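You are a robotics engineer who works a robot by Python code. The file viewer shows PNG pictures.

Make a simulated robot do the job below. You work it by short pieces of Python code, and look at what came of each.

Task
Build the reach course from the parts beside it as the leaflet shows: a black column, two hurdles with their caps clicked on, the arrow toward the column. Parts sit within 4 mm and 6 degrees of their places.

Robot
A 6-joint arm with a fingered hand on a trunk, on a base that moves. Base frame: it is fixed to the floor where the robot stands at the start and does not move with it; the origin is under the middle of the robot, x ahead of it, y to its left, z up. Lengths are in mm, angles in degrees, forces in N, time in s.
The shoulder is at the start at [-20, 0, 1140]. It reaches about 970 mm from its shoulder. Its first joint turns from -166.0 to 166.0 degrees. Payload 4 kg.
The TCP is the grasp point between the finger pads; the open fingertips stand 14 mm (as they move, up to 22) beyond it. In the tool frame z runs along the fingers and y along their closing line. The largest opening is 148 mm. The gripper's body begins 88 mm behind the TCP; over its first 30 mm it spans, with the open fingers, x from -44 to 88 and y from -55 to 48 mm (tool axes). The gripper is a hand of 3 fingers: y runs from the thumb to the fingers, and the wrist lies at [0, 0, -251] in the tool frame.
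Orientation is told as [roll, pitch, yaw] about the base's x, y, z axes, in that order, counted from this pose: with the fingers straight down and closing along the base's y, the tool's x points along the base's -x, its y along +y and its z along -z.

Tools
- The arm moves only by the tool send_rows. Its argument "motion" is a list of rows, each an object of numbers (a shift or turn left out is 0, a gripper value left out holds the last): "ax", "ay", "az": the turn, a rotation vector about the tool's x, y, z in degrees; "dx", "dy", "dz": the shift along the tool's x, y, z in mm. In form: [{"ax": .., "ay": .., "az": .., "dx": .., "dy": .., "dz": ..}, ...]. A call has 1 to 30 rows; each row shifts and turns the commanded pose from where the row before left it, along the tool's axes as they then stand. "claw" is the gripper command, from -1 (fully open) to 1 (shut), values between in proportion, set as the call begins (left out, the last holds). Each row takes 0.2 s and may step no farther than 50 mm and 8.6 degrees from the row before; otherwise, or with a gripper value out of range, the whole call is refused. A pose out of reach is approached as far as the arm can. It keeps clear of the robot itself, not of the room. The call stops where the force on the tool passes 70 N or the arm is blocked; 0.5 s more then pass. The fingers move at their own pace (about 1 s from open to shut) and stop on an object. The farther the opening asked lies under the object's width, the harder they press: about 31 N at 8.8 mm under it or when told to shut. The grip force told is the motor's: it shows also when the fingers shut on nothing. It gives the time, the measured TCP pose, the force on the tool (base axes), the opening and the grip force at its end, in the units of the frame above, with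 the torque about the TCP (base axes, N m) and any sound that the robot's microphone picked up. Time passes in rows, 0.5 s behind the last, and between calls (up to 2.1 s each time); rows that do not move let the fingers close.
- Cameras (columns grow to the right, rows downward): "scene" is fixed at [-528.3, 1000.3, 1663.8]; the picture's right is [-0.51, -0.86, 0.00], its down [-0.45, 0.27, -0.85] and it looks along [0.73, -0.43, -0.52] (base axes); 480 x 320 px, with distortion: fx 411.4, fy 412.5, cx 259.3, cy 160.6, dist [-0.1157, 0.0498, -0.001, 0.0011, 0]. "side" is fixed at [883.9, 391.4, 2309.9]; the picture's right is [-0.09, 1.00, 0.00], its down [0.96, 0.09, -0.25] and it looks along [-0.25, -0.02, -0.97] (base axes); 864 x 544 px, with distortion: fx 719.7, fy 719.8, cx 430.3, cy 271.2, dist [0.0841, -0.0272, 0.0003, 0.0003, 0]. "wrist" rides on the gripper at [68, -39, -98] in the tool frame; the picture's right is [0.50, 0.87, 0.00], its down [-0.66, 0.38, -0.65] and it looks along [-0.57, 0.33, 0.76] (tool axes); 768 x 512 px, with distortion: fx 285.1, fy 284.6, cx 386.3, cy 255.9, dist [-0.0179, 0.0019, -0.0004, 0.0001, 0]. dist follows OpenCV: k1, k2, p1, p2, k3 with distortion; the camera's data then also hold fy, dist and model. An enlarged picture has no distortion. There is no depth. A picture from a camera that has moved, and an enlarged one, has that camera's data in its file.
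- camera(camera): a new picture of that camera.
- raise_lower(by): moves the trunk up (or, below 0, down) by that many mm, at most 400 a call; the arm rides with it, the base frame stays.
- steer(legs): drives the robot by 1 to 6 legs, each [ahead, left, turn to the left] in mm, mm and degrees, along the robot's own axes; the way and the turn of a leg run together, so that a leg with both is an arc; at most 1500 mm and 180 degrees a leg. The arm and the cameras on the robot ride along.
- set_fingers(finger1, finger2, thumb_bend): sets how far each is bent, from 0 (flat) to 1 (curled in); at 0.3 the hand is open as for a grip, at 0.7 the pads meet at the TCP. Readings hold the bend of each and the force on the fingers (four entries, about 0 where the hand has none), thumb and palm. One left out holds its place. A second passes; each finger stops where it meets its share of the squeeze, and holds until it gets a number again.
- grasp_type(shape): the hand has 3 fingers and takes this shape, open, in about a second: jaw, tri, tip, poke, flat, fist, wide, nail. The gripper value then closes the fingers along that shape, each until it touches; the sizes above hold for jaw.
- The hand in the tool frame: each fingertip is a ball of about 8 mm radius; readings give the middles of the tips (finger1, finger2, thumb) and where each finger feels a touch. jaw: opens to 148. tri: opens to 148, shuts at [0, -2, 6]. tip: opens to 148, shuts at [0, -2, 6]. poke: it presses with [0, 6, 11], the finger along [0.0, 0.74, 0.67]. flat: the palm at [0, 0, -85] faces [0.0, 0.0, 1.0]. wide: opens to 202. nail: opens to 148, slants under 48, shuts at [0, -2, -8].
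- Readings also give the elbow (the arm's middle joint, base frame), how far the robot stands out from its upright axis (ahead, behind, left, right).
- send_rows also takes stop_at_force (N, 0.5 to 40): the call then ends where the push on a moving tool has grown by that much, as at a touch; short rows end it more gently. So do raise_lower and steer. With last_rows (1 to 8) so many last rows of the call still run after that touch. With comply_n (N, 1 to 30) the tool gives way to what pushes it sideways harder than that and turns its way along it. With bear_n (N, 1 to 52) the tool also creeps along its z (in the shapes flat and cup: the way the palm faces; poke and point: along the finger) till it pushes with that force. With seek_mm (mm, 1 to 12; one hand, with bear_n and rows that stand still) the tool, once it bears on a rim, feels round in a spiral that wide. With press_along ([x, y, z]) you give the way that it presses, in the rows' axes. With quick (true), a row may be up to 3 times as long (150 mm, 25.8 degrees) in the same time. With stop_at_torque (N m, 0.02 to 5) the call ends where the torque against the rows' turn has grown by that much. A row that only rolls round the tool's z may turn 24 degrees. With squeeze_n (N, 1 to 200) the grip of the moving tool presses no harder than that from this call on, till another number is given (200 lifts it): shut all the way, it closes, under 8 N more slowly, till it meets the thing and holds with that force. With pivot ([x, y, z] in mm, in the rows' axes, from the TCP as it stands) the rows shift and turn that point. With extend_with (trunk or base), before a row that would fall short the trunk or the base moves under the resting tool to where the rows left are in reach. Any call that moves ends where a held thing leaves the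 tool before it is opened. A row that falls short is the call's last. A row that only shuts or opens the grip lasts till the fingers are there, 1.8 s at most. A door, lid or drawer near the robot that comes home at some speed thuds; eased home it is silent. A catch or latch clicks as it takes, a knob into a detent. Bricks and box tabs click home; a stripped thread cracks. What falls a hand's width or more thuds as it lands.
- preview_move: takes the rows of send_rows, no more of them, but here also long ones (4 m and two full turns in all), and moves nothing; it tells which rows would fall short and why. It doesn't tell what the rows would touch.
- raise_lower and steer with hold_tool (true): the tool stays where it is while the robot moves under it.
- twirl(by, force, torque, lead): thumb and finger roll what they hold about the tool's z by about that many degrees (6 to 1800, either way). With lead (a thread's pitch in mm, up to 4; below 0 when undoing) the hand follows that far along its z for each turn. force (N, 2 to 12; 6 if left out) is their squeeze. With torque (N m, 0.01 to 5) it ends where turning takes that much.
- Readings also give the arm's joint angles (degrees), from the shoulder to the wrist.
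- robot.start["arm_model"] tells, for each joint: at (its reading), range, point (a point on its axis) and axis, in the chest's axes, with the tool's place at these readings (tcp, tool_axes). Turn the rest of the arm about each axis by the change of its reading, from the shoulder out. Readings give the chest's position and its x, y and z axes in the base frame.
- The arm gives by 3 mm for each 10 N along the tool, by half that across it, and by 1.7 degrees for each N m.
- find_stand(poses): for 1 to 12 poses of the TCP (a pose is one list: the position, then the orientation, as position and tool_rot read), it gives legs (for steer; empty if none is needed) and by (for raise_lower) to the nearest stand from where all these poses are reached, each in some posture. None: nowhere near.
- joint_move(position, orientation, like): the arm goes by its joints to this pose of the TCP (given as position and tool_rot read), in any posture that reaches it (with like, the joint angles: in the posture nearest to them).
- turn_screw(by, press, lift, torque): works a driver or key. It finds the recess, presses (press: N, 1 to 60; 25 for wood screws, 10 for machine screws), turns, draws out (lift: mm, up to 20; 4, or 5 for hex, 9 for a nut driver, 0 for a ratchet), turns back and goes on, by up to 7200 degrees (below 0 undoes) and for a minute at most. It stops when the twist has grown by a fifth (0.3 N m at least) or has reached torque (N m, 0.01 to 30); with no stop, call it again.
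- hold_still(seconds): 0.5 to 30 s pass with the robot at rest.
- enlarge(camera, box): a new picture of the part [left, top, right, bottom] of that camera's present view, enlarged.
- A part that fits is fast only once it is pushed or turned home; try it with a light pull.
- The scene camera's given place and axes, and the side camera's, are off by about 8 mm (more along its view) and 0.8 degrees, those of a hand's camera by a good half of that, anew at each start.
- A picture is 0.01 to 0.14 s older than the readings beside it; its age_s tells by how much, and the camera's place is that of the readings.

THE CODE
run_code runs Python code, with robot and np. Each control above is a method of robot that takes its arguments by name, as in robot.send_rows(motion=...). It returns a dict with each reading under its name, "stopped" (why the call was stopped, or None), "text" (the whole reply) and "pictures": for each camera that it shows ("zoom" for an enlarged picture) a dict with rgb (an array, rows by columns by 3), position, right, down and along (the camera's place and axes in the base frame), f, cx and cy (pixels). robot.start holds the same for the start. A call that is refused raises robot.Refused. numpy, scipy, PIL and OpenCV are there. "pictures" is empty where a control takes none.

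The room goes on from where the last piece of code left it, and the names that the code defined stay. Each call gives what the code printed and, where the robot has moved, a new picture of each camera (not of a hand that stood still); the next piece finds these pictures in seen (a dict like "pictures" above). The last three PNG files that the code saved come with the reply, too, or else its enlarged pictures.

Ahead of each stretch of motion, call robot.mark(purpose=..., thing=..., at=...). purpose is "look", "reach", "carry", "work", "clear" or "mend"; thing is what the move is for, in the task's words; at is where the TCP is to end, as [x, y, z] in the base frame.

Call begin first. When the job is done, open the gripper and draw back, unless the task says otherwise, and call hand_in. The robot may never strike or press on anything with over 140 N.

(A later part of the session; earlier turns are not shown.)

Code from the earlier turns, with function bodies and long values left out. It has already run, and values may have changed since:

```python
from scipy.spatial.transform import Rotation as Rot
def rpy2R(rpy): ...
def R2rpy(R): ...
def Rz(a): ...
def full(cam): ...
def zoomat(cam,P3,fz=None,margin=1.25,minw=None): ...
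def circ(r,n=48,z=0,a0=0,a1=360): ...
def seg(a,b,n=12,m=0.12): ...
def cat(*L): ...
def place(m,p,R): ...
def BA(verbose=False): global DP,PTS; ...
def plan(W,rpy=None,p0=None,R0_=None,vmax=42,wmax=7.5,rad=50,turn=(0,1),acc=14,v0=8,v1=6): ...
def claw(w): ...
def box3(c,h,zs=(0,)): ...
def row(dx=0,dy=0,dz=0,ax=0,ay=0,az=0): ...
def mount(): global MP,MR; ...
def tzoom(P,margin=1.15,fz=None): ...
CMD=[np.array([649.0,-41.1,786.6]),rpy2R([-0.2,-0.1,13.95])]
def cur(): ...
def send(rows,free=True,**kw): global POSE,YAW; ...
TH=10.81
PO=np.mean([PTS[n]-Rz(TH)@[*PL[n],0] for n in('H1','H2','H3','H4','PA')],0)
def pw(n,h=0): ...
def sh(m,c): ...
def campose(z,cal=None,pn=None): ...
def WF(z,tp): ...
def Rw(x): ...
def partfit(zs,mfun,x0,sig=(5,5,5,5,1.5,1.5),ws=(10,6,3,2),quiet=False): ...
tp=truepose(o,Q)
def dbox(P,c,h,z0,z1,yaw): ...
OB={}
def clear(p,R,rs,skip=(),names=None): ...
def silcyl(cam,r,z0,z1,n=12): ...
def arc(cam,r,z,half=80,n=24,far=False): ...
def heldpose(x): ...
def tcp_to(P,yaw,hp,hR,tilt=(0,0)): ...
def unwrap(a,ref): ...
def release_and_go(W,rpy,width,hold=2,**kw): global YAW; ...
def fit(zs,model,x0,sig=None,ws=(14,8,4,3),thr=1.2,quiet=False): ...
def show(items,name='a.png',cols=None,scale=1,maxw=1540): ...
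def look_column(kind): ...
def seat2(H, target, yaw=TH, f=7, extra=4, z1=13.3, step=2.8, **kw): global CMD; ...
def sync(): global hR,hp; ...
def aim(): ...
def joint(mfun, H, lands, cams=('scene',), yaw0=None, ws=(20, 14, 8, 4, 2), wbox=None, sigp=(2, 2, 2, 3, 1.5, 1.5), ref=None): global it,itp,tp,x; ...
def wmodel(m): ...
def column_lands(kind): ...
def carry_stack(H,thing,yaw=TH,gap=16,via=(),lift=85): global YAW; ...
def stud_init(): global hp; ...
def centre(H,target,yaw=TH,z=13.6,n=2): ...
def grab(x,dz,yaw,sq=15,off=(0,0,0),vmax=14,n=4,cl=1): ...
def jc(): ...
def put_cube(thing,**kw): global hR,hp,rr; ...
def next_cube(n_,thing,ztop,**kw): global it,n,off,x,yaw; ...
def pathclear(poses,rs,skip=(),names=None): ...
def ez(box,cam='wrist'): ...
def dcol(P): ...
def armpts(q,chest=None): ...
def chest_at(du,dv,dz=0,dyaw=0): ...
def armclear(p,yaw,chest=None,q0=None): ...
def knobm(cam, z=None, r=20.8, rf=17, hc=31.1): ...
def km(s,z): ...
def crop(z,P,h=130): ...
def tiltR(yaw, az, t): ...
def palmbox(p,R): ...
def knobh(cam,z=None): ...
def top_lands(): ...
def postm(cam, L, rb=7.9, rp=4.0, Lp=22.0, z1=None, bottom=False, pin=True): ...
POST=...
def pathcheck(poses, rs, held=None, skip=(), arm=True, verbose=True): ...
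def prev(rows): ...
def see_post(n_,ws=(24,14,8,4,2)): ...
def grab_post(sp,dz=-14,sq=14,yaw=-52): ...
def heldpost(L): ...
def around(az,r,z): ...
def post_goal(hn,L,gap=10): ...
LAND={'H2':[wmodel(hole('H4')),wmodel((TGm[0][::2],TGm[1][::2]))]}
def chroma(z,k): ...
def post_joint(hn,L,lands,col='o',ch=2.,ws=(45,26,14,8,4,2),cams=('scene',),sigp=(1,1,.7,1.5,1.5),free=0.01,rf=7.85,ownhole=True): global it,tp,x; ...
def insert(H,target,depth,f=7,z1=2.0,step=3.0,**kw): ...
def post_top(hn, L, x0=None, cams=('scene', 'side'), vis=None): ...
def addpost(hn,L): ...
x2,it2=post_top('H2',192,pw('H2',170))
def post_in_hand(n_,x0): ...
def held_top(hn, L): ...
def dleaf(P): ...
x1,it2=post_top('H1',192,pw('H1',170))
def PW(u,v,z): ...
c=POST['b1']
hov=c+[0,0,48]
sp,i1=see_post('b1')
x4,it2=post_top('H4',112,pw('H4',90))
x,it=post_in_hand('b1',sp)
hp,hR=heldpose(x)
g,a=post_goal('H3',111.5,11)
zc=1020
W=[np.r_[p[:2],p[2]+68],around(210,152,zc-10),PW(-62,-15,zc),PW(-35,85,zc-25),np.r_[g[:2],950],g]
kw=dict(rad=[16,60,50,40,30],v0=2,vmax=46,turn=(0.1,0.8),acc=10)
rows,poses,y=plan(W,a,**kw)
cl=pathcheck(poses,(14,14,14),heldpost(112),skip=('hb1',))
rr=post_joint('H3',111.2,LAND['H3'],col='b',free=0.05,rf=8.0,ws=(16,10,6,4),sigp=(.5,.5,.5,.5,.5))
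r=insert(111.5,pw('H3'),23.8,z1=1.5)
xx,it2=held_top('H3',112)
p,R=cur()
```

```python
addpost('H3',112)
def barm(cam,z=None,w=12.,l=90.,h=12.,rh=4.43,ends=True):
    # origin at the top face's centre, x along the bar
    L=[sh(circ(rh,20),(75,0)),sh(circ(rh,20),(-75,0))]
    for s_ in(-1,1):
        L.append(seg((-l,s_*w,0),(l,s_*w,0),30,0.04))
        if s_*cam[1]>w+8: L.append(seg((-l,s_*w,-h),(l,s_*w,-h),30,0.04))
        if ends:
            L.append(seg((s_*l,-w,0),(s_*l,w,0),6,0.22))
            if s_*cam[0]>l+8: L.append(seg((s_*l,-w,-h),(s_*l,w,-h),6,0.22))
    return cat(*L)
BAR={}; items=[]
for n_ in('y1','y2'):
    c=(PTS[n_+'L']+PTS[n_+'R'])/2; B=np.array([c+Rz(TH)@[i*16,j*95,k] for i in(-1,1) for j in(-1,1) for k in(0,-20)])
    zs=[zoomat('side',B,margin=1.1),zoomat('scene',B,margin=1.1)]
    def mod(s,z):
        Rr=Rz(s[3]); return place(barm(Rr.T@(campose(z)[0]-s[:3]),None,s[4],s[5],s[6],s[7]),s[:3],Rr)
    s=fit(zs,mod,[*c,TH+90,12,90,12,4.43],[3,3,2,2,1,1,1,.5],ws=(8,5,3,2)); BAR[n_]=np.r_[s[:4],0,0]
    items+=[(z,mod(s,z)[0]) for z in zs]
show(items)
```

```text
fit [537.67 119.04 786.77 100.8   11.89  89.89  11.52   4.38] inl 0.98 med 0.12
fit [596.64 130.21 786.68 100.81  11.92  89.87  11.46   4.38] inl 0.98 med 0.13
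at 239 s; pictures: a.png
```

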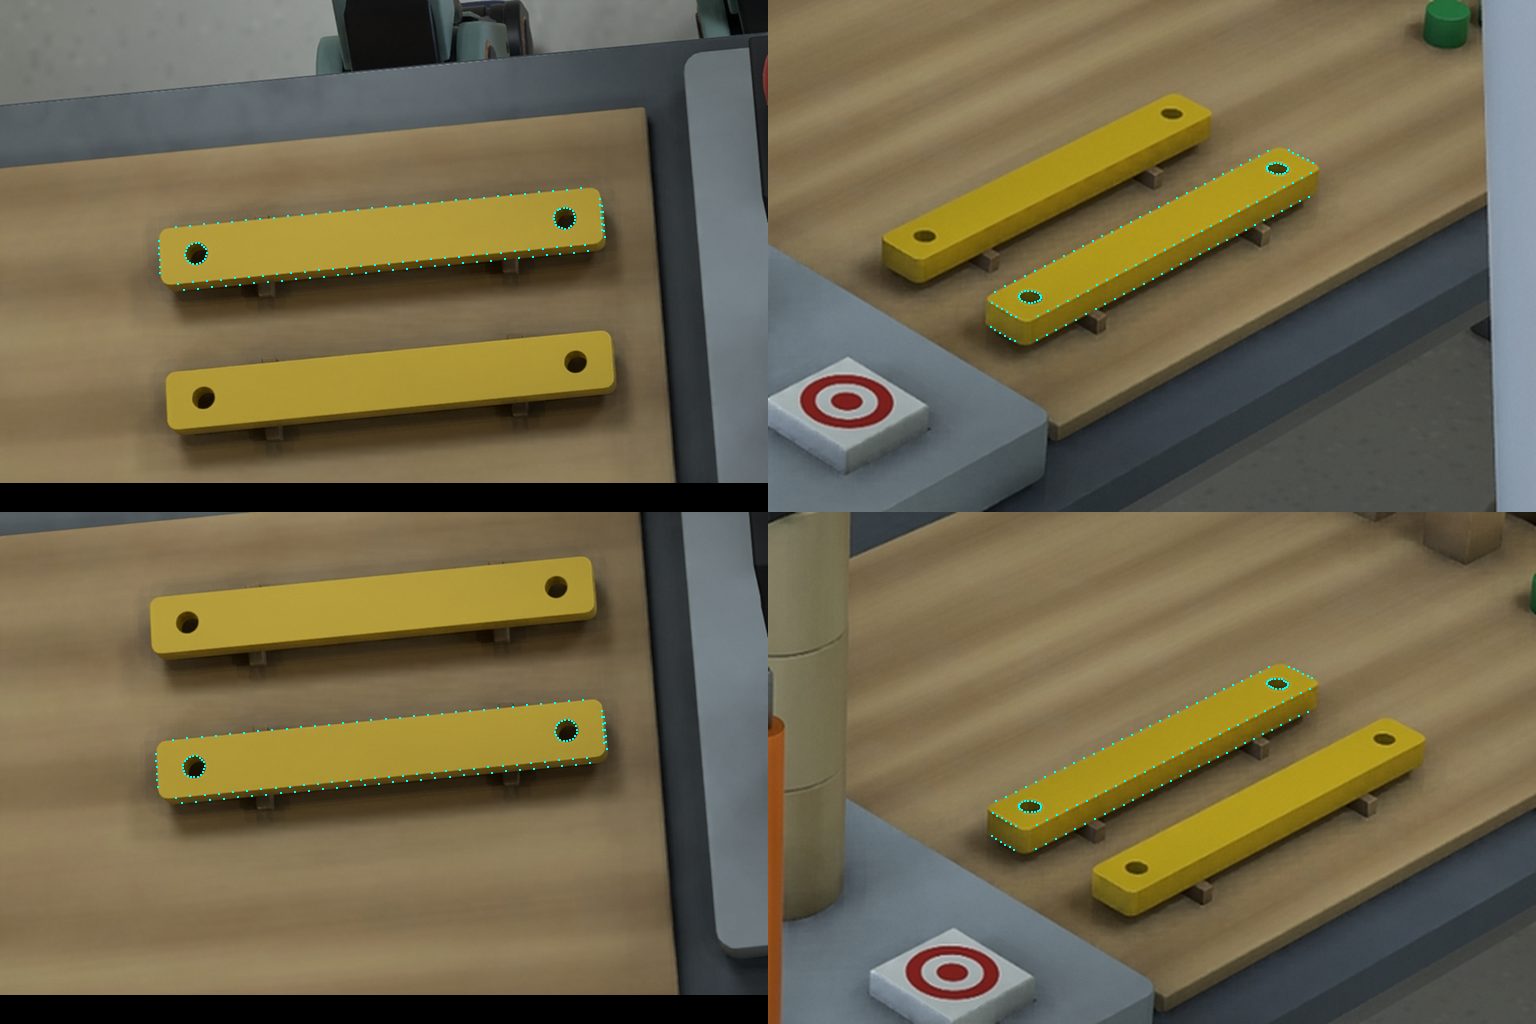

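```python
def barm(cam,z=None,w=11.9,l=89.9,h=11.6,rh=4.38,ends=True,gap=0):
    L=[sh(circ(rh,24),(75,0)),sh(circ(rh,24),(-75,0))]
    for s_ in(-1,1):
        for zz in([0,-h] if s_*cam[1]>w+8 else [0]): L.append(seg((-l,s_*w,zz),(l,s_*w,zz),30,0.04))
        if ends:
            L.append(seg((s_*l,-w,0),(s_*l,w,0),6,0.22))
            if s_*cam[0]>l+8: L.append(seg((s_*l,-w,-h),(s_*l,w,-h),6,0.22))
    return cat(*L)
for n_ in BAR: OB[n_]=lambda P,c=BAR[n_]: dbox(P,c,(90,12),775,787,c[3])
p,R=cur(); CMD[0]=pw('H3',90.2)-R@hp+[0,0,-0.5]; p,R=cur(); print(p)
YB=BAR['y1'][3]-180; Y0=-7.0
def bar_tcp(b): return b[:3]-rpy2R([0,0,b[3]-180])@[0,Y0,0]+[0,0,0.8]
gB=bar_tcp(BAR['y1']); hov=gB+[0,0,48]; print(gB)
W=[np.r_[p[:2],945],PW(-50,45,1015),PW(-62,-40,1015),around(205,165,985),hov+[-12,22,40],hov]
kw=dict(rad=[30,40,40,50,30],v0=5,vmax=44,turn=(0.15,0.85))
rows,poses,y=plan(W,[0,0,YB],**kw); print(len(rows)); cl=pathcheck(poses,(44,44,44)); print(cl)
print(clear(gB,rpy2R([0,0,YB]),(44,44,44)),clear(gB,rpy2R([0,0,YB]),(44,44,44),skip=('y1',)))
rows2,_,_=plan([gB],[0,0,YB],p0=hov,R0_=rpy2R([0,0,YB]),vmax=48)
assert prev(rows+rows2) and cl[0]>15 and cl[2]>20
robot.mark(purpose='reach',thing='first yellow bar',at=[round(v) for v in gB])
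r=release_and_go(W,[0,0,YB],72,2,**kw)
def see_bar(b,sig=(4,4,1.5,1),ws=(24,14,8,4,2)):
    p,R=cur(); B=np.array([b[:3]+Rz(b[3])@[j*92,i*14,k] for i in(-1,1) for j in(-1,1) for k in(0,-12)])
    w=WF(tzoom((B-p)@R,1.08),(p,R)); m=barm(Rz(b[3]).T@(campose(w)[0]-b[:3]))
    s=fit([w],lambda s,z:place(m,s[:3],Rz(s[3])),b[:4],sig,ws=ws); print('seen-known',s-b[:4]); return np.r_[s,0,0],(w,place(m,s[:3],Rz(s[3]))[0])
sb,i1=see_bar(BAR['y1'])
x3,it2=post_top('H3',112,pw('H3',90))
show([i1]+it2[:1])
```

```text
[430.24 519.57 863.89]
[544.54 120.35 787.57]
17
hand 25P3 29P3 38P3 48P1 24P1 20P1 45P1 41P1 49P1 73P1 67col 64col 59col 74col 64y1 45y1 36y1
arm 143 146 151 152 144 133 117 102 91 80 71 68 74 87 104 115 120
q range [-53. -19. 112. -14.  19. -18.] [ 14.  23. 145.   8.  55.  41.]
(14.570539404195909, 999, 67.86986159006008)
(5.396602542572829, 'y2') (5.396602542572829, 'y2')
preview: every row is in reach
Traceback (most recent call last):
  File "code134", line 20, in <module>
    assert prev(rows+rows2) and cl[0]>15 and cl[2]>20
           ^^^^^^^^^^^^^^^^^^^^^^^^^^^^^^^^^^^^^^^^^^
AssertionError
at 239 s; pictures: scene, wrist, side
```

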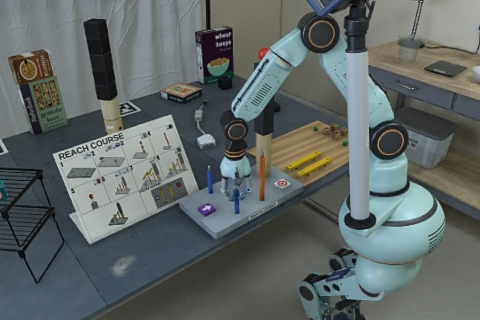

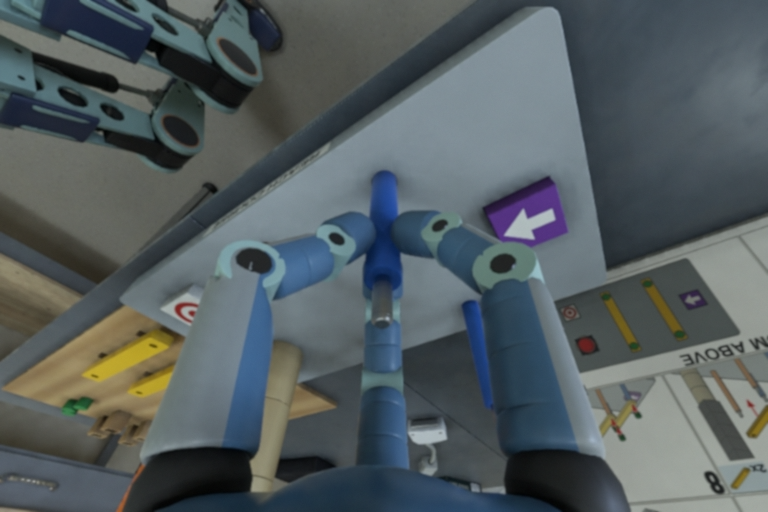

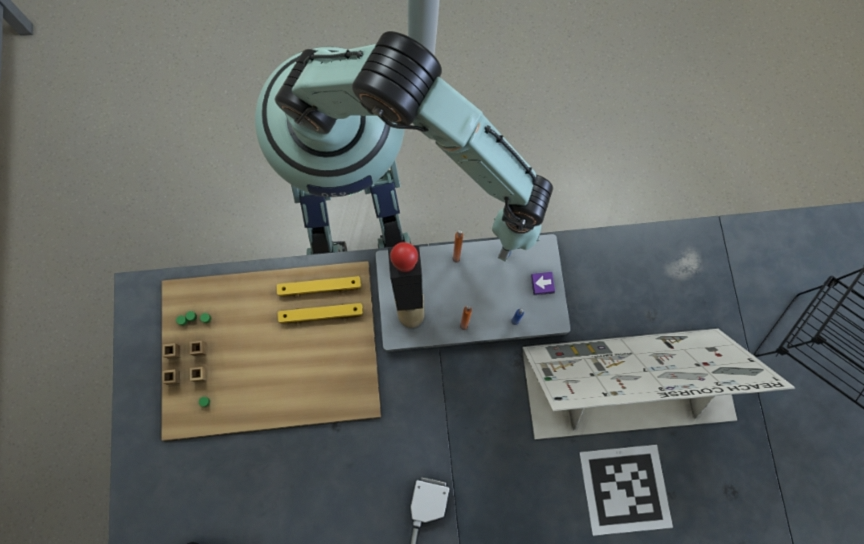

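```python
W=[np.r_[p[:2],985],PW(-30,55,1028),PW(-40,-40,1028),around(212,152,1000),hov+[-6,20,55],hov]
kw=dict(rad=[40,40,40,50,30],v0=5,vmax=44,turn=(0.15,0.85))
rows,poses,y=plan(W,[0,0,YB],**kw); print(len(rows)); cl=pathcheck(poses,(44,44,44)); print(cl)
assert prev(rows+rows2) and cl[0]>20 and cl[2]>20
robot.mark(purpose='reach',thing='first yellow bar',at=[round(v) for v in gB])
r=release_and_go(W,[0,0,YB],72,2,**kw)
def see_bar(b,sig=(4,4,1.5,1),ws=(24,14,8,4,2)):
    p,R=cur(); B=np.array([b[:3]+Rz(b[3])@[j*92,i*14,k] for i in(-1,1) for j in(-1,1) for k in(0,-12)])
    w=WF(tzoom((B-p)@R,1.08),(p,R)); m=barm(Rz(b[3]).T@(campose(w)[0]-b[:3]))
    s=fit([w],lambda s,z:place(m,s[:3],Rz(s[3])),b[:4],sig,ws=ws); print('seen-known',s-b[:4]); return np.r_[s,0,0],(w,place(m,s[:3],Rz(s[3]))[0])
sb,i1=see_bar(BAR['y1'])
x3,it2=post_top('H3',112,pw('H3',90))
show([i1]+it2[:1])
```

```text
17
hand 25P3 29P3 43P3 68P1 44P1 32P1 44P1 35P1 49P1 64col 57col 56col 56col 74col 71y1 47y1 36y1
arm 143 146 152 158 146 127 106 89 74 69 61 62 72 90 107 116 120
q range [-52. -18. 110. -14.  19. -18.] [ 14.  23. 142.   8.  57.  39.]
(25.457740097014003, 999, 59.67601736017535)
preview: every row is in reach
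19 rows STOP: None | t 244.1 | position [545.3, 122.8, 837.5] | tool_rot [0.0, 0.1, -79.1] | contact_force [0.2, 0.4, -1.0] | ft_torque [-0.01, 0.02, -0.03] | grip_width 71.9 | finger_force 0.0 | bend [0.51, 0.51, 0.5] | finger forces [0.0, 0.1, 0.1, 0.1, 0.0, 0.1] | fingertips [[37.8, 22.2, 6.2], [-38.5, 22.0, 6.4], [0.3, -43.5, 6.1]]
   > joints allow a turn about the tool's z of: [190.0, -150.0]
   e [0.76 2.45 1.93] [0.1  0.02 0.1 ] q [ 14.  11. 140.   8.  19. -18.]
fit [536.94 116.89 787.45 100.86] inl 0.93 med 0.30
seen-known [-0.73 -2.15  0.69  0.06]
fit [430.55 519.18 878.29  -0.     0.18   0.55] inl 0.93 med 0.29
shoulder rel hole (u,v,z) [-0.32 -0.11 90.38] tilt [0.18 0.55]
at 244 s; pictures: scene, wrist, side, a.png
```

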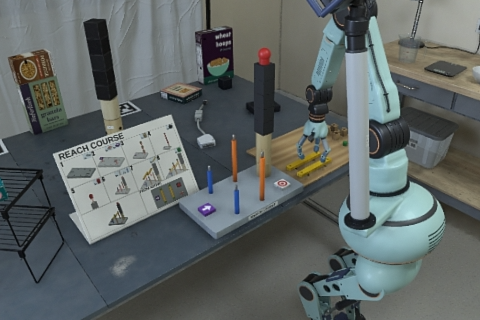

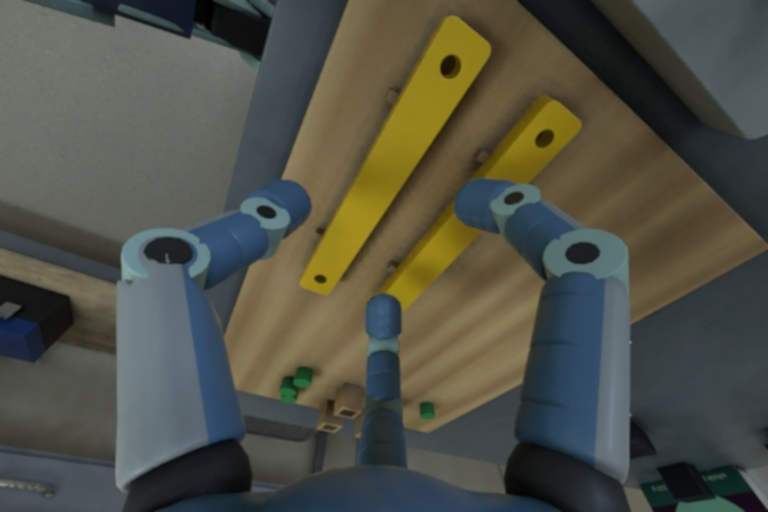

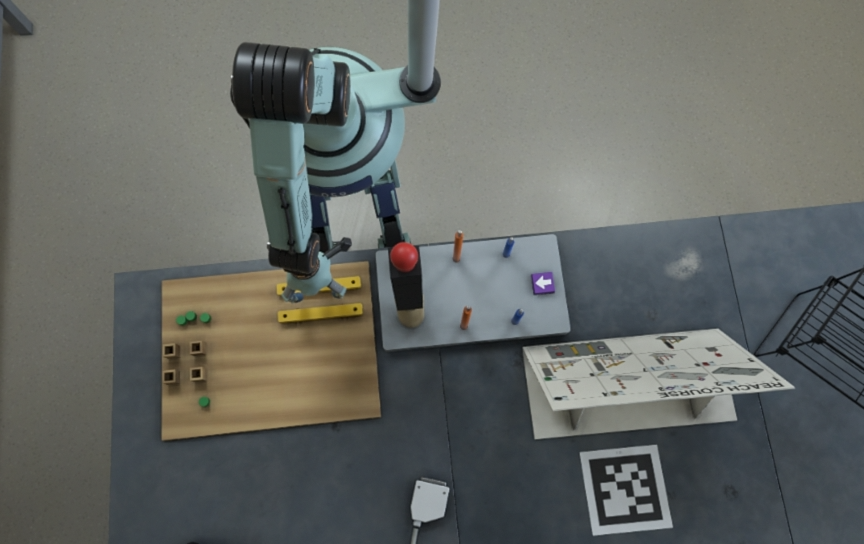

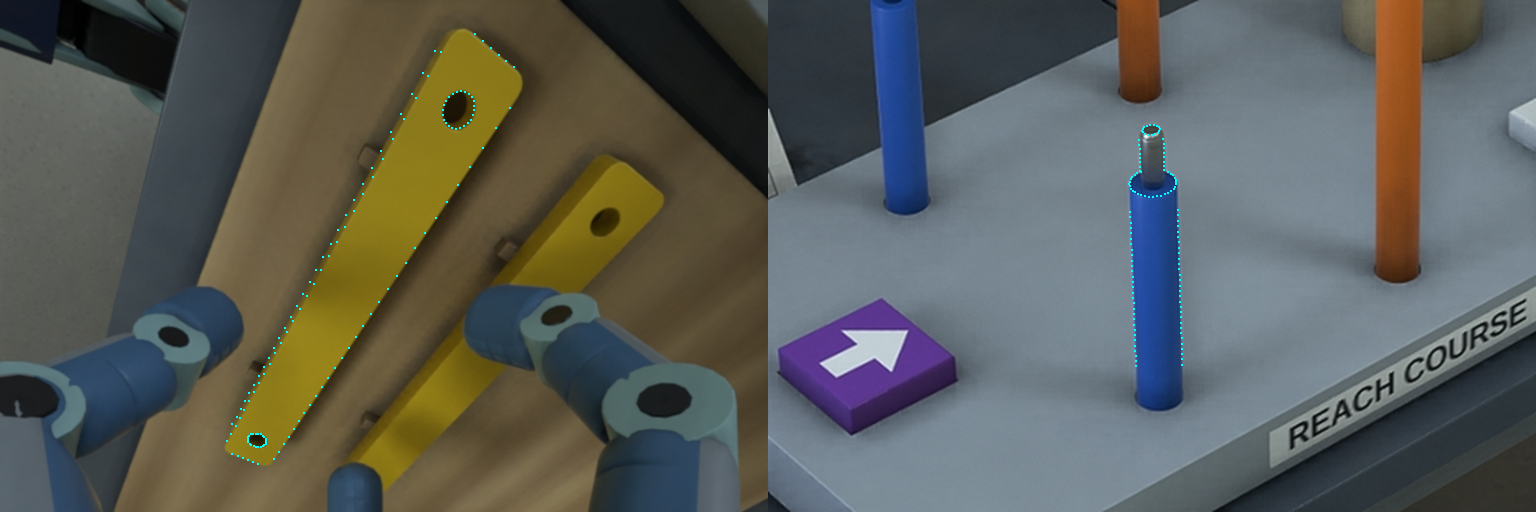

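```python
def grab_bar(sb):
    g=bar_tcp(sb)+[0,0,0.5]; rows,poses,y=plan([g],[0,0,sb[3]-180],vmax=14)
    r=send(rows,claw=claw(68)); assert not r['stopped']
    return send([row()]*5,claw=claw(23),squeeze_n=14)
def bar_in_hand(x0,ws=(24,14,8,4,2),sig=(3,3,1.5,2,1,1)):
    p,R=cur(); B=np.array([x0[:3]+Rz(x0[3])@[j*92,i*14,k] for i in(-1,1) for j in(-1,1) for k in(0,-12)])
    w=WF(tzoom((B-p)@R,1.08),(p,R)); x,it=partfit([w],barm,x0,sig,ws); print('in tool',(x[:3]-p)@R,'yaw rel',x[3]-180-R2rpy(R)[2]); return x,it
r=grab_bar(sb); x,it=bar_in_hand(sb)
zs=[zoomat('scene',box3(sb,60,(60,-20)))]
show(it+[(zs[0],None)])
```

```text
STOP: None | t 245.3 | position [544.7, 119.3, 787.5] | tool_rot [0.0, 0.1, -79.1] | contact_force [0.9, 0.6, 0.6] | ft_torque [-0.01, 0.0, 0.03] | grip_width 68.1 | finger_force 0.0 | bend [0.52, 0.52, 0.51] | finger forces [0.0, 0.0, 0.0, 0.1, 0.0, 0.1] | fingertips [[35.8, 20.9, 4.3], [-36.1, 20.6, 5.7], [0.3, -42.2, 5.9]]
   > joints allow a turn about the tool's z of: [200.0, -150.0]
   e [ 0.89  1.09 -1.25] [0.1  0.02 0.04] q [ 14.  20. 140.  14.  10. -25.]
STOP: None | t 247.5 | position [544.6, 119.3, 787.7] | tool_rot [0.0, 0.1, -79.1] | contact_force [0.6, 0.3, 0.9] | ft_torque [-0.02, -0.01, 0.0] | grip_width 30.4 | finger_force 14.0 | bend [0.67, 0.67, 0.61] | finger forces [7.1, 8.3, 0.0, 0.0, 15.2, 0.1] | fingertips [[13.6, 9.3, 2.9], [-12.1, 8.9, 2.9], [0.1, -25.4, 6.8]]
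   > mean force: [0.08, 0.04, 0.12]
   > touch: [[12.5, 3.6, 3.0], [-11.8, 3.2, 2.9], [0.1, -20.3, 4.8]]
   > joints allow a turn about the tool's z of: [200.0, -150.0]
   e [ 0.57  0.82 -0.74] [0.07 0.01 0.03] q [ 14.  20. 140.  14.  10. -25.]
fit [535.56 118.56 789.18 101.42   1.08  -4.11] inl 0.86 med 0.40
in tool [ 1.51 -8.49 -0.93] yaw rel 0.5423402717790111
at 248 s; pictures: scene, wrist, side, a.png
```

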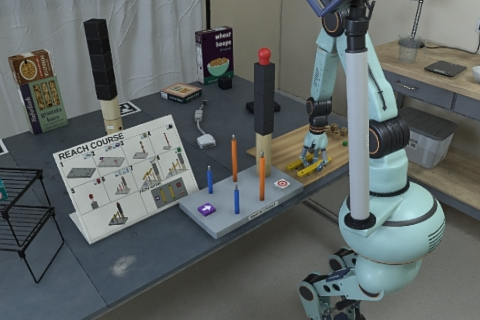

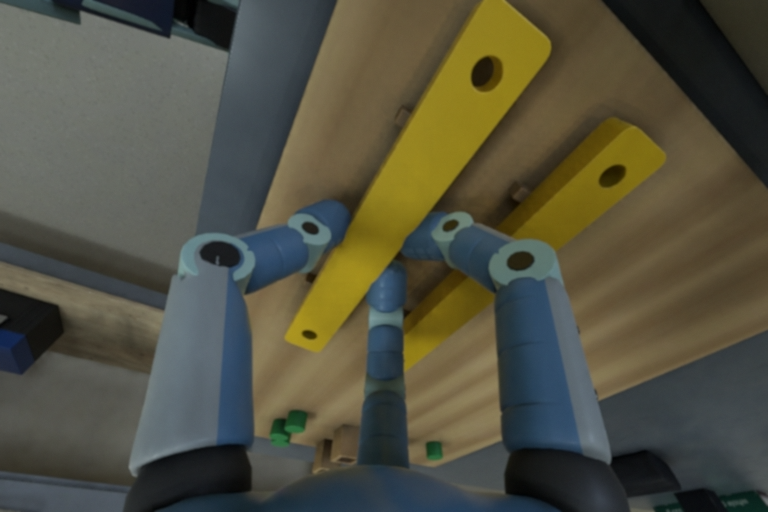

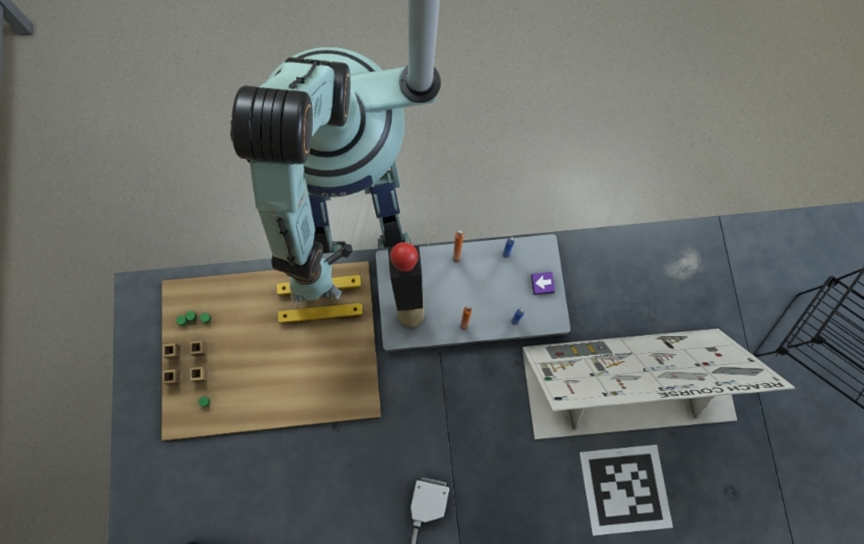

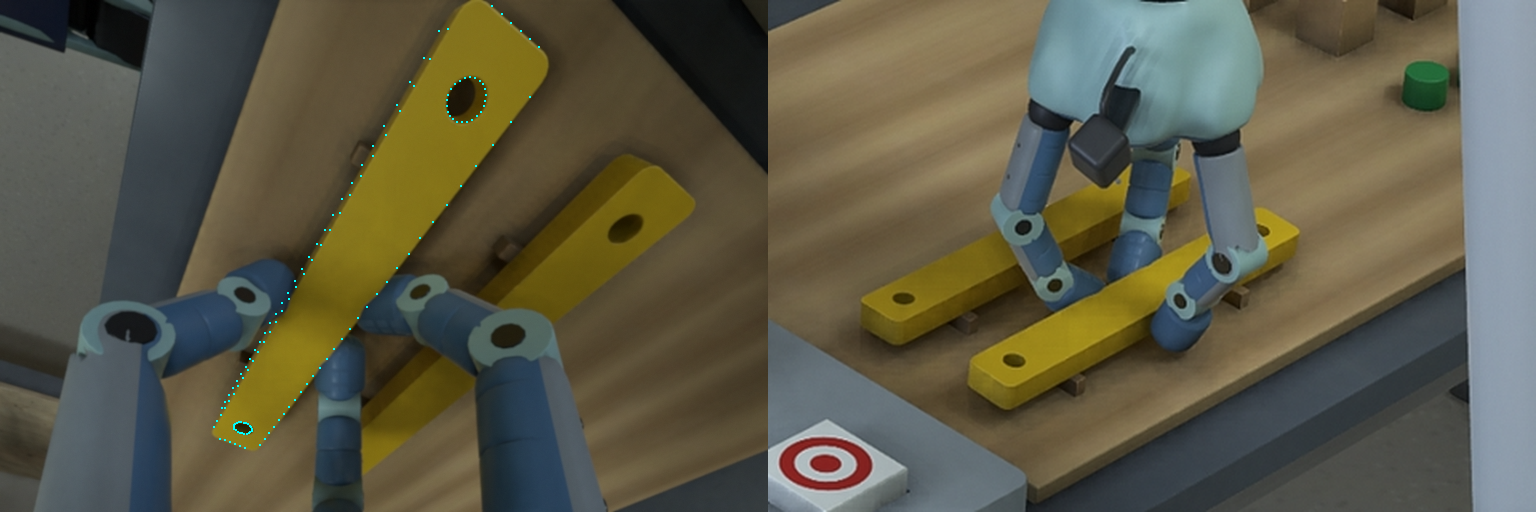

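```python
def barbox(x0,m=2): return np.array([x0[:3]+Rz(x0[3])@[j*(90+m),i*(12+m),k] for i in(-1,1) for j in(-1,1) for k in(0,-12)])
def bar_joint(lands=(),cams=('scene','side'),ws=(20,12,7,4,2),sigp=(2,2,1.5,2,2,2),sigt=(2,2,2,.2,.2,.15)):
    global tp,x,it
    p,R=cur(); fz=full('wrist'); c0=p+R@hp; R1=R@hR; yaw0=np.degrees(np.arctan2(R1[1,0],R1[0,0]))
    B=barbox(np.r_[c0,yaw0]); zs=[]
    z=tzoom((B-p)@R,1.06,fz); z['k']='h'; z['m']=barm(hR.T@(MP-hp)); zs.append(z)
    for c_ in cams:
        z=zoomat(c_,B,margin=1.15); z['k']='f'; z['m']=barm(R1.T@(campose(z)[0]-c0)); zs.append(z)
    for m_ in lands:
        z=tzoom((m_[0]-p)@R,1.3,fz); z['k']='l'; z['m']=m_; zs.append(z)
    def un(s):
        R_=Rot.from_rotvec(s[3:6],degrees=True).as_matrix()@R
        return p+s[:3],R_,hp+s[6:9],Rot.from_rotvec(s[9:12],degrees=True).as_matrix()@hR
    def model(s,z):
        p_,R_,h_,Q_=un(s)
        if z['k']=='h': return place(z['m'],h_,Q_)
        if z['k']=='f': return place(z['m'],p_+R_@h_,R_@Q_)
        return (z['m'][0]-p_)@R_,z['m'][1]@R_
    s=fit(zs,model,np.zeros(12),[*sigt,*sigp],ws=ws)
    p_,R_,h_,Q_=un(s); tp=(p_,R_); Rr=R_@Q_; yaw0=np.degrees(np.arctan2(Rr[1,0],Rr[0,0]))%360
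    e=Rot.from_matrix(Rr@Rz(-yaw0)).as_rotvec(degrees=True); x=np.r_[p_+R_@h_,yaw0+e[2],e[0],e[1]]
    it=[(z,model(s,z)[0]) for z in zs]; print('true tcp',p_,R2rpy(R_),'in tool',h_,'bar',x); sync(); return x
hp,hR=heldpose(x); x=bar_joint(); CMD[0]=tp[0].copy(); CMD[1]=tp[1].copy(); OB.pop('y1')
def heldbar():
    P=np.array([[a_,b_,-6] for a_ in np.linspace(-84,84,22) for b_ in(-6,6)]); return hp+P@hR.T,np.full(len(P),7.5)
ZS={'H3':90.3,'H4':90.3,'H1':170.3,'H2':170.3}
def bar_goal(hA,hB,gap):
    c=(pw(hA,ZS[hA])+pw(hB,ZS[hB]))/2+[0,0,21+gap+12]; g,a=tcp_to(c,TH+180,hp,hR); return g,unwrap(a,0)
g,a=bar_goal('H3','H4',11); p,R=cur(); zc=1030
W=[np.r_[p[:2],p[2]+90],around(208,152,zc-10),PW(-15,-10,zc),PW(50,95,zc-5),np.r_[g[:2],985],g]
kw=dict(rad=[40,50,50,40,30],v0=2,vmax=44,turn=(0.42,0.9),acc=10)
rows,poses,y=plan(W,a,**kw); print(len(rows),g,a)
cl=pathcheck(poses,(17,17,26),heldbar()); print(cl); prev(rows); show(it)
```

```text
fit [ 0.21  0.44 -1.32 -0.13 -0.01 -0.02  0.03 -0.08  0.06 -1.29 -0.09  0.05] inl 0.80 med 0.21
true tcp [544.39 119.13 786.93] [ -0.01  -0.08 -79.15] in tool [ 1.53 -8.57 -0.87] bar [535.69 119.02 787.8  101.35   1.1   -5.4 ]
24 [504.52 542.   920.52] [-5.53 -0.14 10.32]
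hand 20y2 27y2 45y2 76y2 94col 75col 62col 59col 60col 59col 57col 52P1 40P1 34P1 33P1 35P1 35P1 44P1 62P1 83P1 84P3 63P4 51P4 45P4
held 35y2 39y2 54y2 84y2 87col 83col 87col 90P1 66P1 56P1 55P1 54P1 49P1 42P1 37col 36P1 41P1 54P1 58P2 73P2 70P4 40P4 20P4 9P4
arm 121 121 121 116 98 79 66 63 68 63 61 64 70 76 85 96 108 123 140 143 138 131 126 124
q range [-47. -20.  94. -13.  11. -33.] [ 15.  26. 142.  13.  66.  23.]
(18.29165680751546, 8.932525665813294, 60.223081426562175)
preview: every row is in reach
at 248 s; pictures: scene, wrist, side, a.png
```

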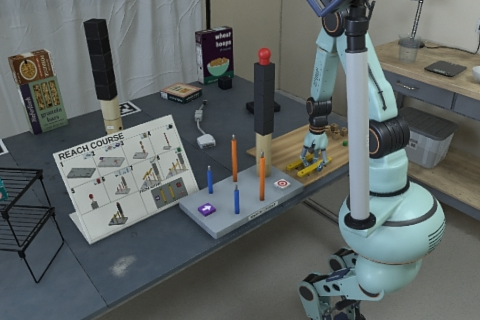

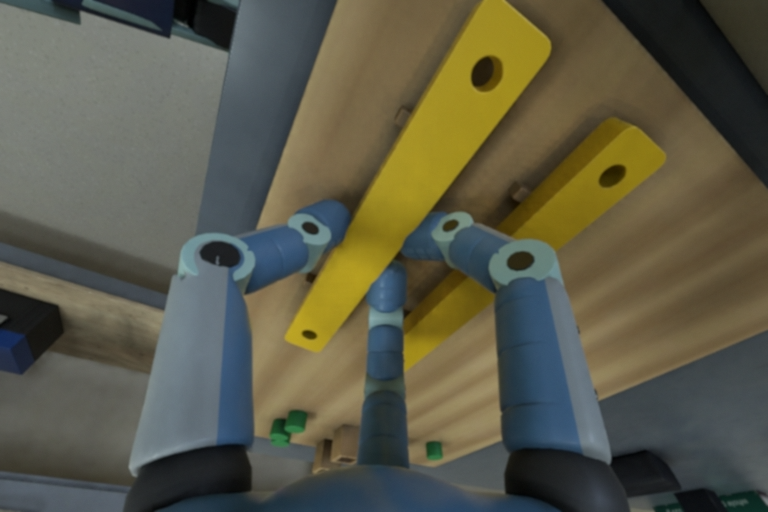

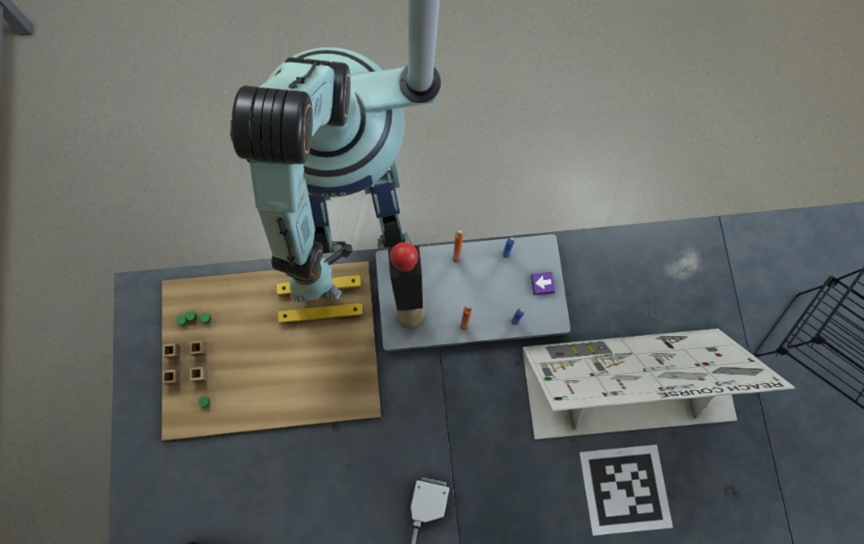

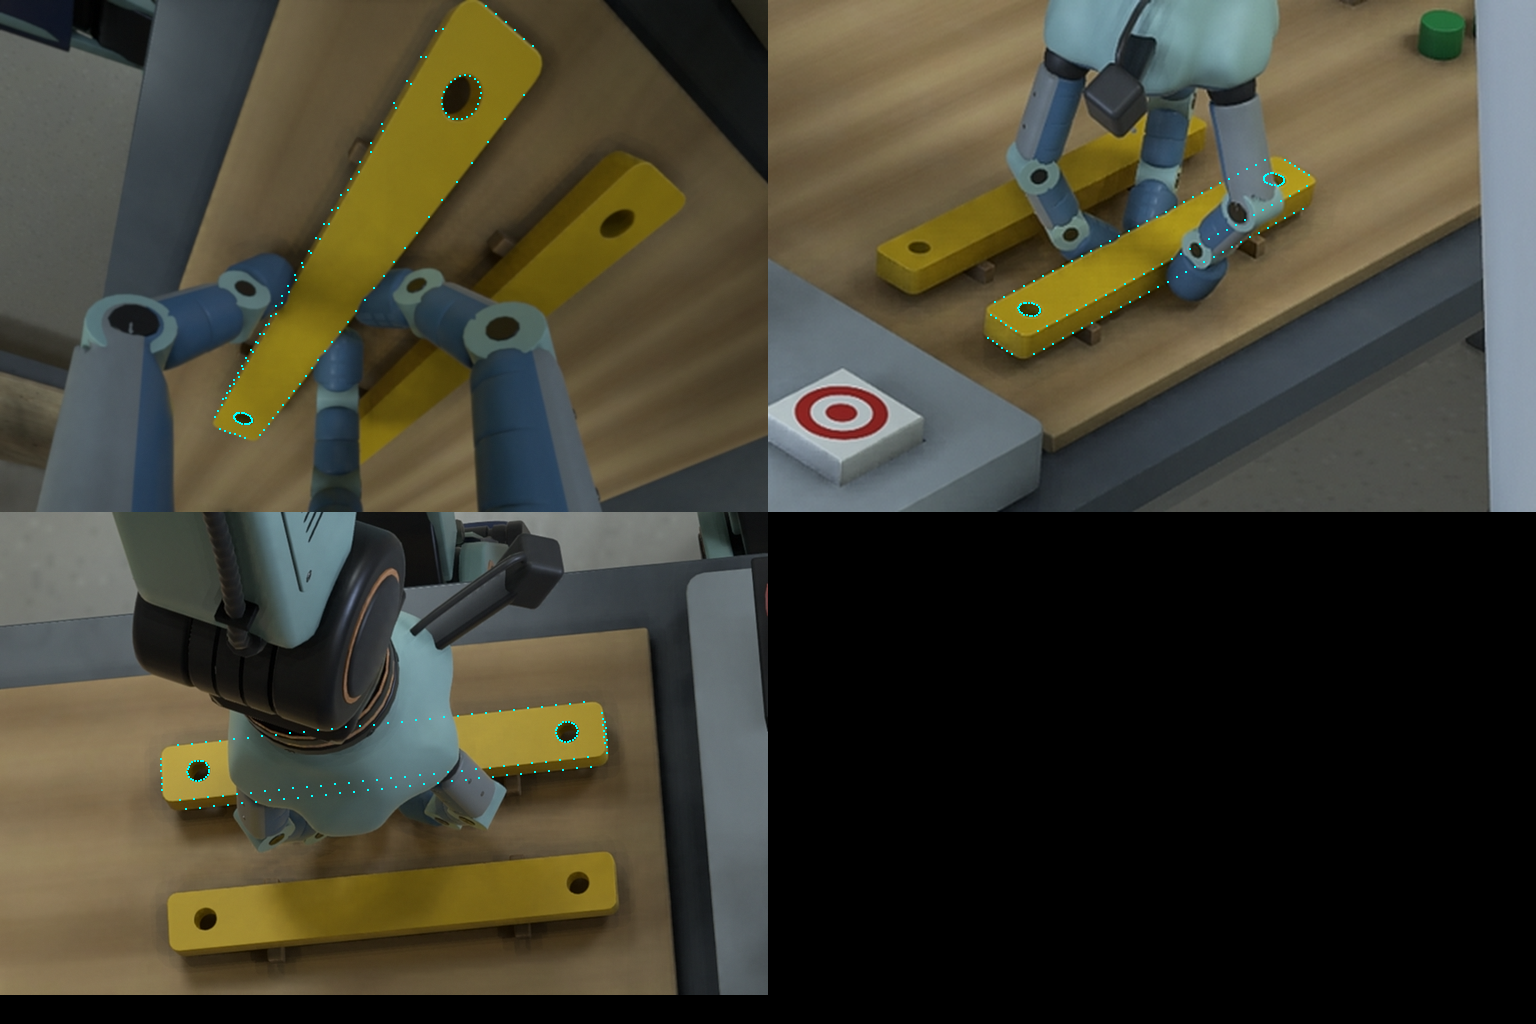

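```python
robot.mark(purpose='carry',thing='first yellow bar',at=[round(g[0]),round(g[1]),round(g[2]-32)])
r=send(rows)
def postland(hn,L,z0=4,z1=None):
    p,R=cur(); c=pw(hn); cam=p+R@MP-c; return place(cat(silcyl(cam,7.95,z0,(z1 or L-30),14),arc(cam,8.3,0,70,14)),c,np.eye(3))
def bar_rel(hA,hB):
    Rr=Rw(x[3:]); out=[]
    for hn,sx in((hA,75),(hB,-75)):
        e=(x[:3]+Rr@[sx,0,-12]-np.r_[PIN[hn][:2],PO[2]+ZS[hn]+21])@Rz(TH); out.append(e)
    tl=Rz(TH).T@[x[4],x[5],0]; print('holes rel pin tips (u,v,z)',out[0],out[1],'yaw',x[3]-180-TH,'roll',tl[0],'pitch',tl[1]); return np.array(out)
PIN={'H1':x1[:3].copy(),'H2':x2[:3].copy(),'H3':x3[:3].copy(),'H4':x4[:3].copy()}
x=bar_joint(ws=(30,20,12,7,4,2)); rr=bar_rel('H3','H4'); show(it)
```

```text
STOP: None | t 252.7 | position [504.4, 542.2, 923.3] | tool_rot [-5.6, -0.1, 10.0] | contact_force [-0.4, 0.7, -0.7] | ft_torque [0.0, 0.02, 0.03] | grip_width 31.2 | finger_force 14.0 | bend [0.7, 0.7, 0.61] | finger forces [5.6, 6.3, 0.0, 0.0, 11.8, 0.0] | fingertips [[8.6, 9.6, 0.5], [-8.9, 8.9, 0.3], [0.6, -23.9, 5.9]]
   > touch: [[8.9, 5.3, 2.4], [-9.1, 4.8, 1.1], [-0.3, -18.8, 5.6]]
   > joints allow a turn about the tool's z of: [200.0, -140.0]
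   e [-0.12  0.2   2.78] [-0.08  0.03 -0.32] q [-46.  25.  97. -13.  56. -32.]
fit [-1.63  0.18  0.94 -0.01 -0.09 -0.17  0.11  0.07 -0.77 -4.49 -1.49  0.6 ] inl 0.74 med 0.45
true tcp [502.86 542.23 922.16] [-5.57 -0.22 10.07] in tool [ 1.64 -8.49 -1.64] bar [502.68 533.77 924.61 190.12   4.66  -0.84]
holes rel pin tips (u,v,z) [-1.02  2.71 11.29] [-0.91  0.59 15.59] yaw -0.690344510857356 roll 4.41682003480256 pitch -1.6954267897770259
at 253 s; pictures: scene, wrist, side, a.png
```

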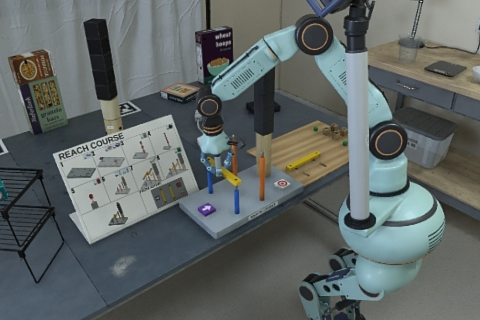

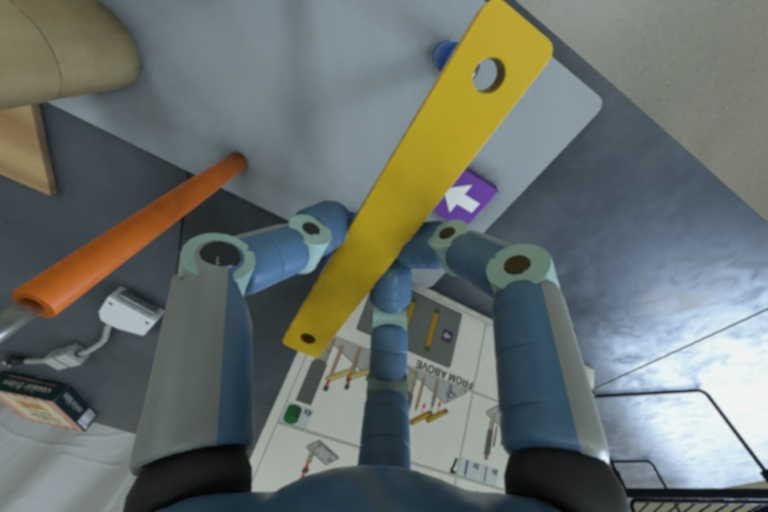

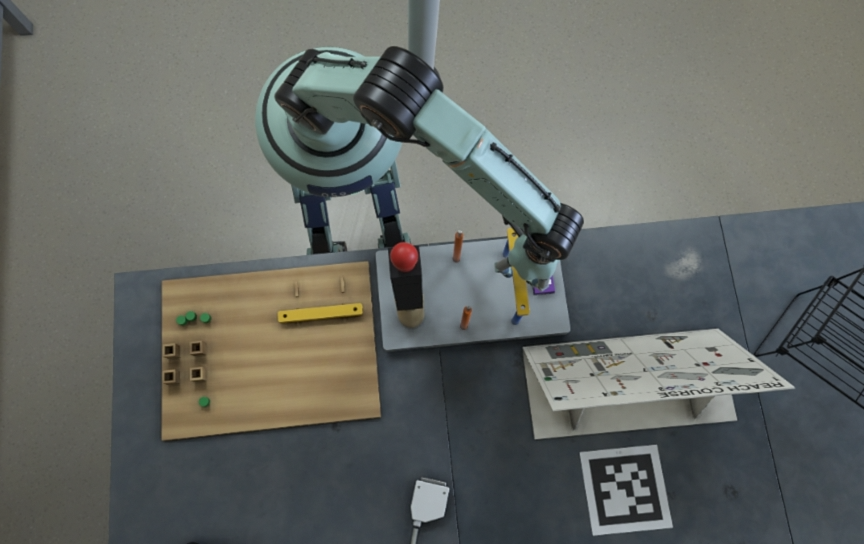

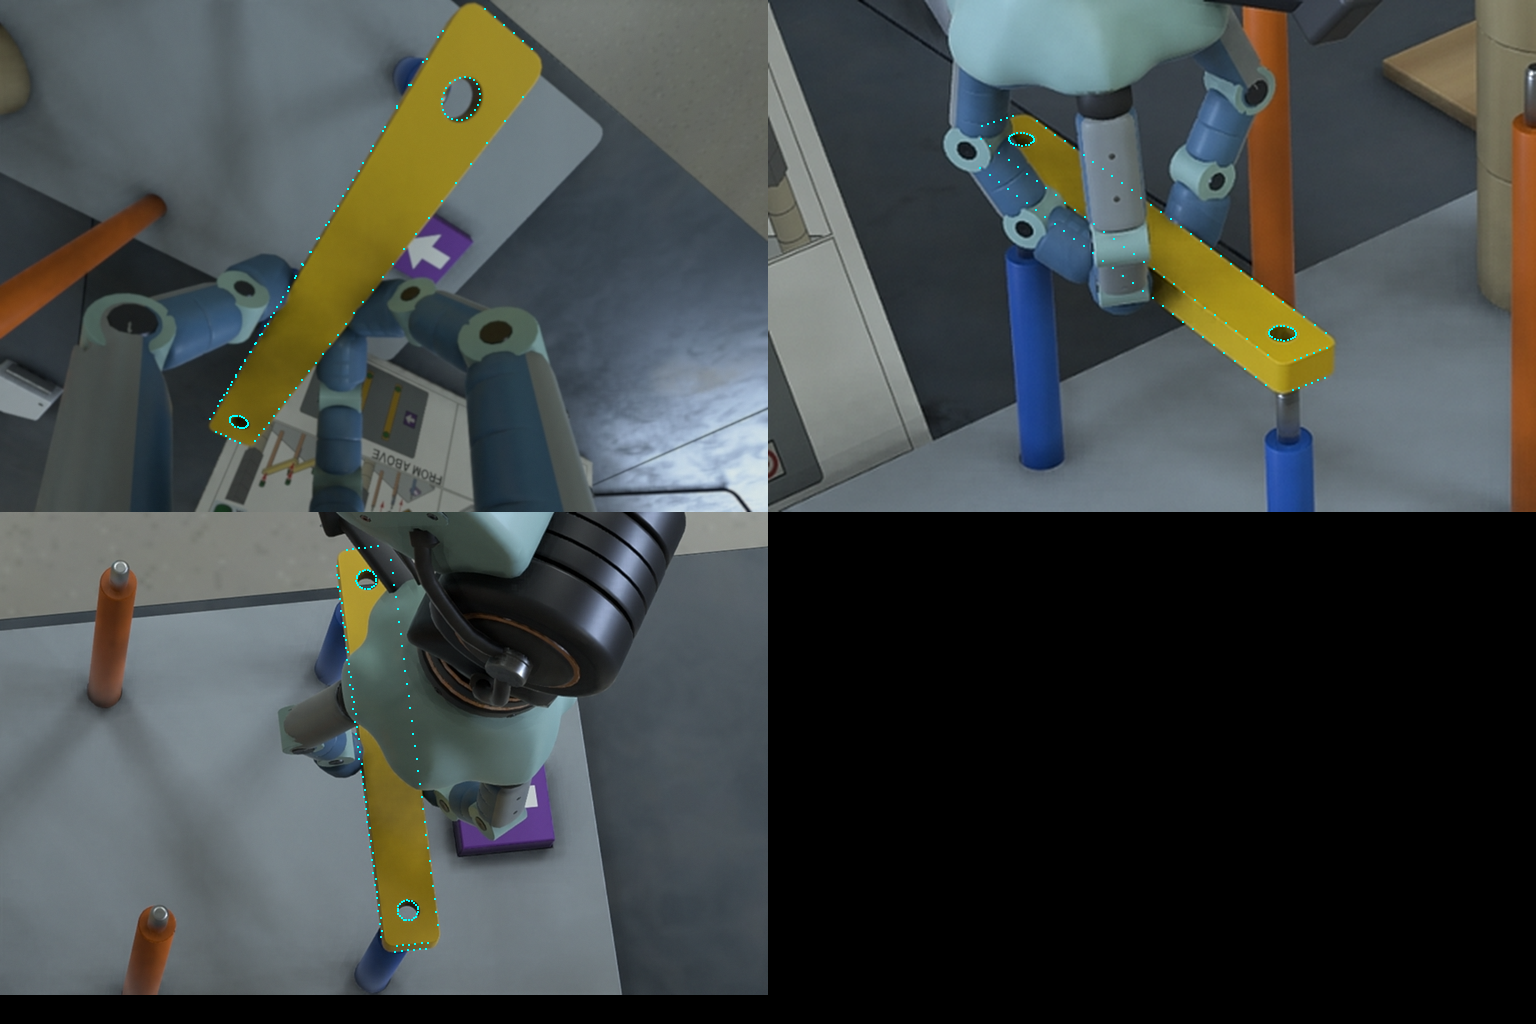

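```python
CMD[0]=tp[0].copy(); CMD[1]=tp[1].copy()
for k in range(2):
    x=bar_joint(lands=[postland('H2',170),postland('H3',90,z1=25)],ws=(8,5,3,2),sigp=(2,2,1.5,4,2,2)); rr=bar_rel('H3','H4')
print(fit.sd); print({k:((v-pw(k))@Rz(TH)).round(2) for k,v in PIN.items()})
show(it[:1]+it[3:]+[(crop(it[1][0],x[:3]+Rz(x[3])@[70,0,-10],60),it[1][1])],scale=1)
```

```text
fit [-0.09  0.07 -0.48 -0.21 -0.1  -0.19 -0.1  -0.1  -0.42  0.19  0.12 -0.13] inl 0.73 med 0.43
true tcp [502.77 542.3  921.68] [-5.8  -0.28  9.88] in tool [ 1.55 -8.6  -2.06] bar [502.66 533.81 924.58 190.05   4.23  -0.85]
holes rel pin tips (u,v,z) [-1.05  2.75 11.35] [-0.93  0.46 15.47] yaw -0.7636413590695366 roll 3.9987149639613486 pitch -1.6280562304203272
fit [-0.1   0.13 -0.52 -0.24 -0.1  -0.2  -0.   -0.04 -0.01  0.06  0.03 -0.  ] inl 0.72 med 0.43
true tcp [502.76 542.36 921.64] [-5.82 -0.28  9.87] in tool [ 1.55 -8.63 -2.07] bar [502.66 533.84 924.57 190.04   4.15  -0.84]
holes rel pin tips (u,v,z) [-1.06  2.77 11.37] [-0.94  0.46 15.42] yaw -0.7731842586809687 roll 3.914406648249486 pitch -1.6011268269099181
[0.09 0.07 0.15 0.04 0.04 0.02 0.06 0.07 0.14 0.43 0.08 0.04]
{'H1': array([ -0.1 ,   0.14, 170.39]), 'H2': array([ -0.3 ,  -0.15, 170.39]), 'H3': array([-0.32, -0.11, 90.38]), 'H4': array([-0.51,  0.04, 90.59])}
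at 253 s; pictures: a.png
```

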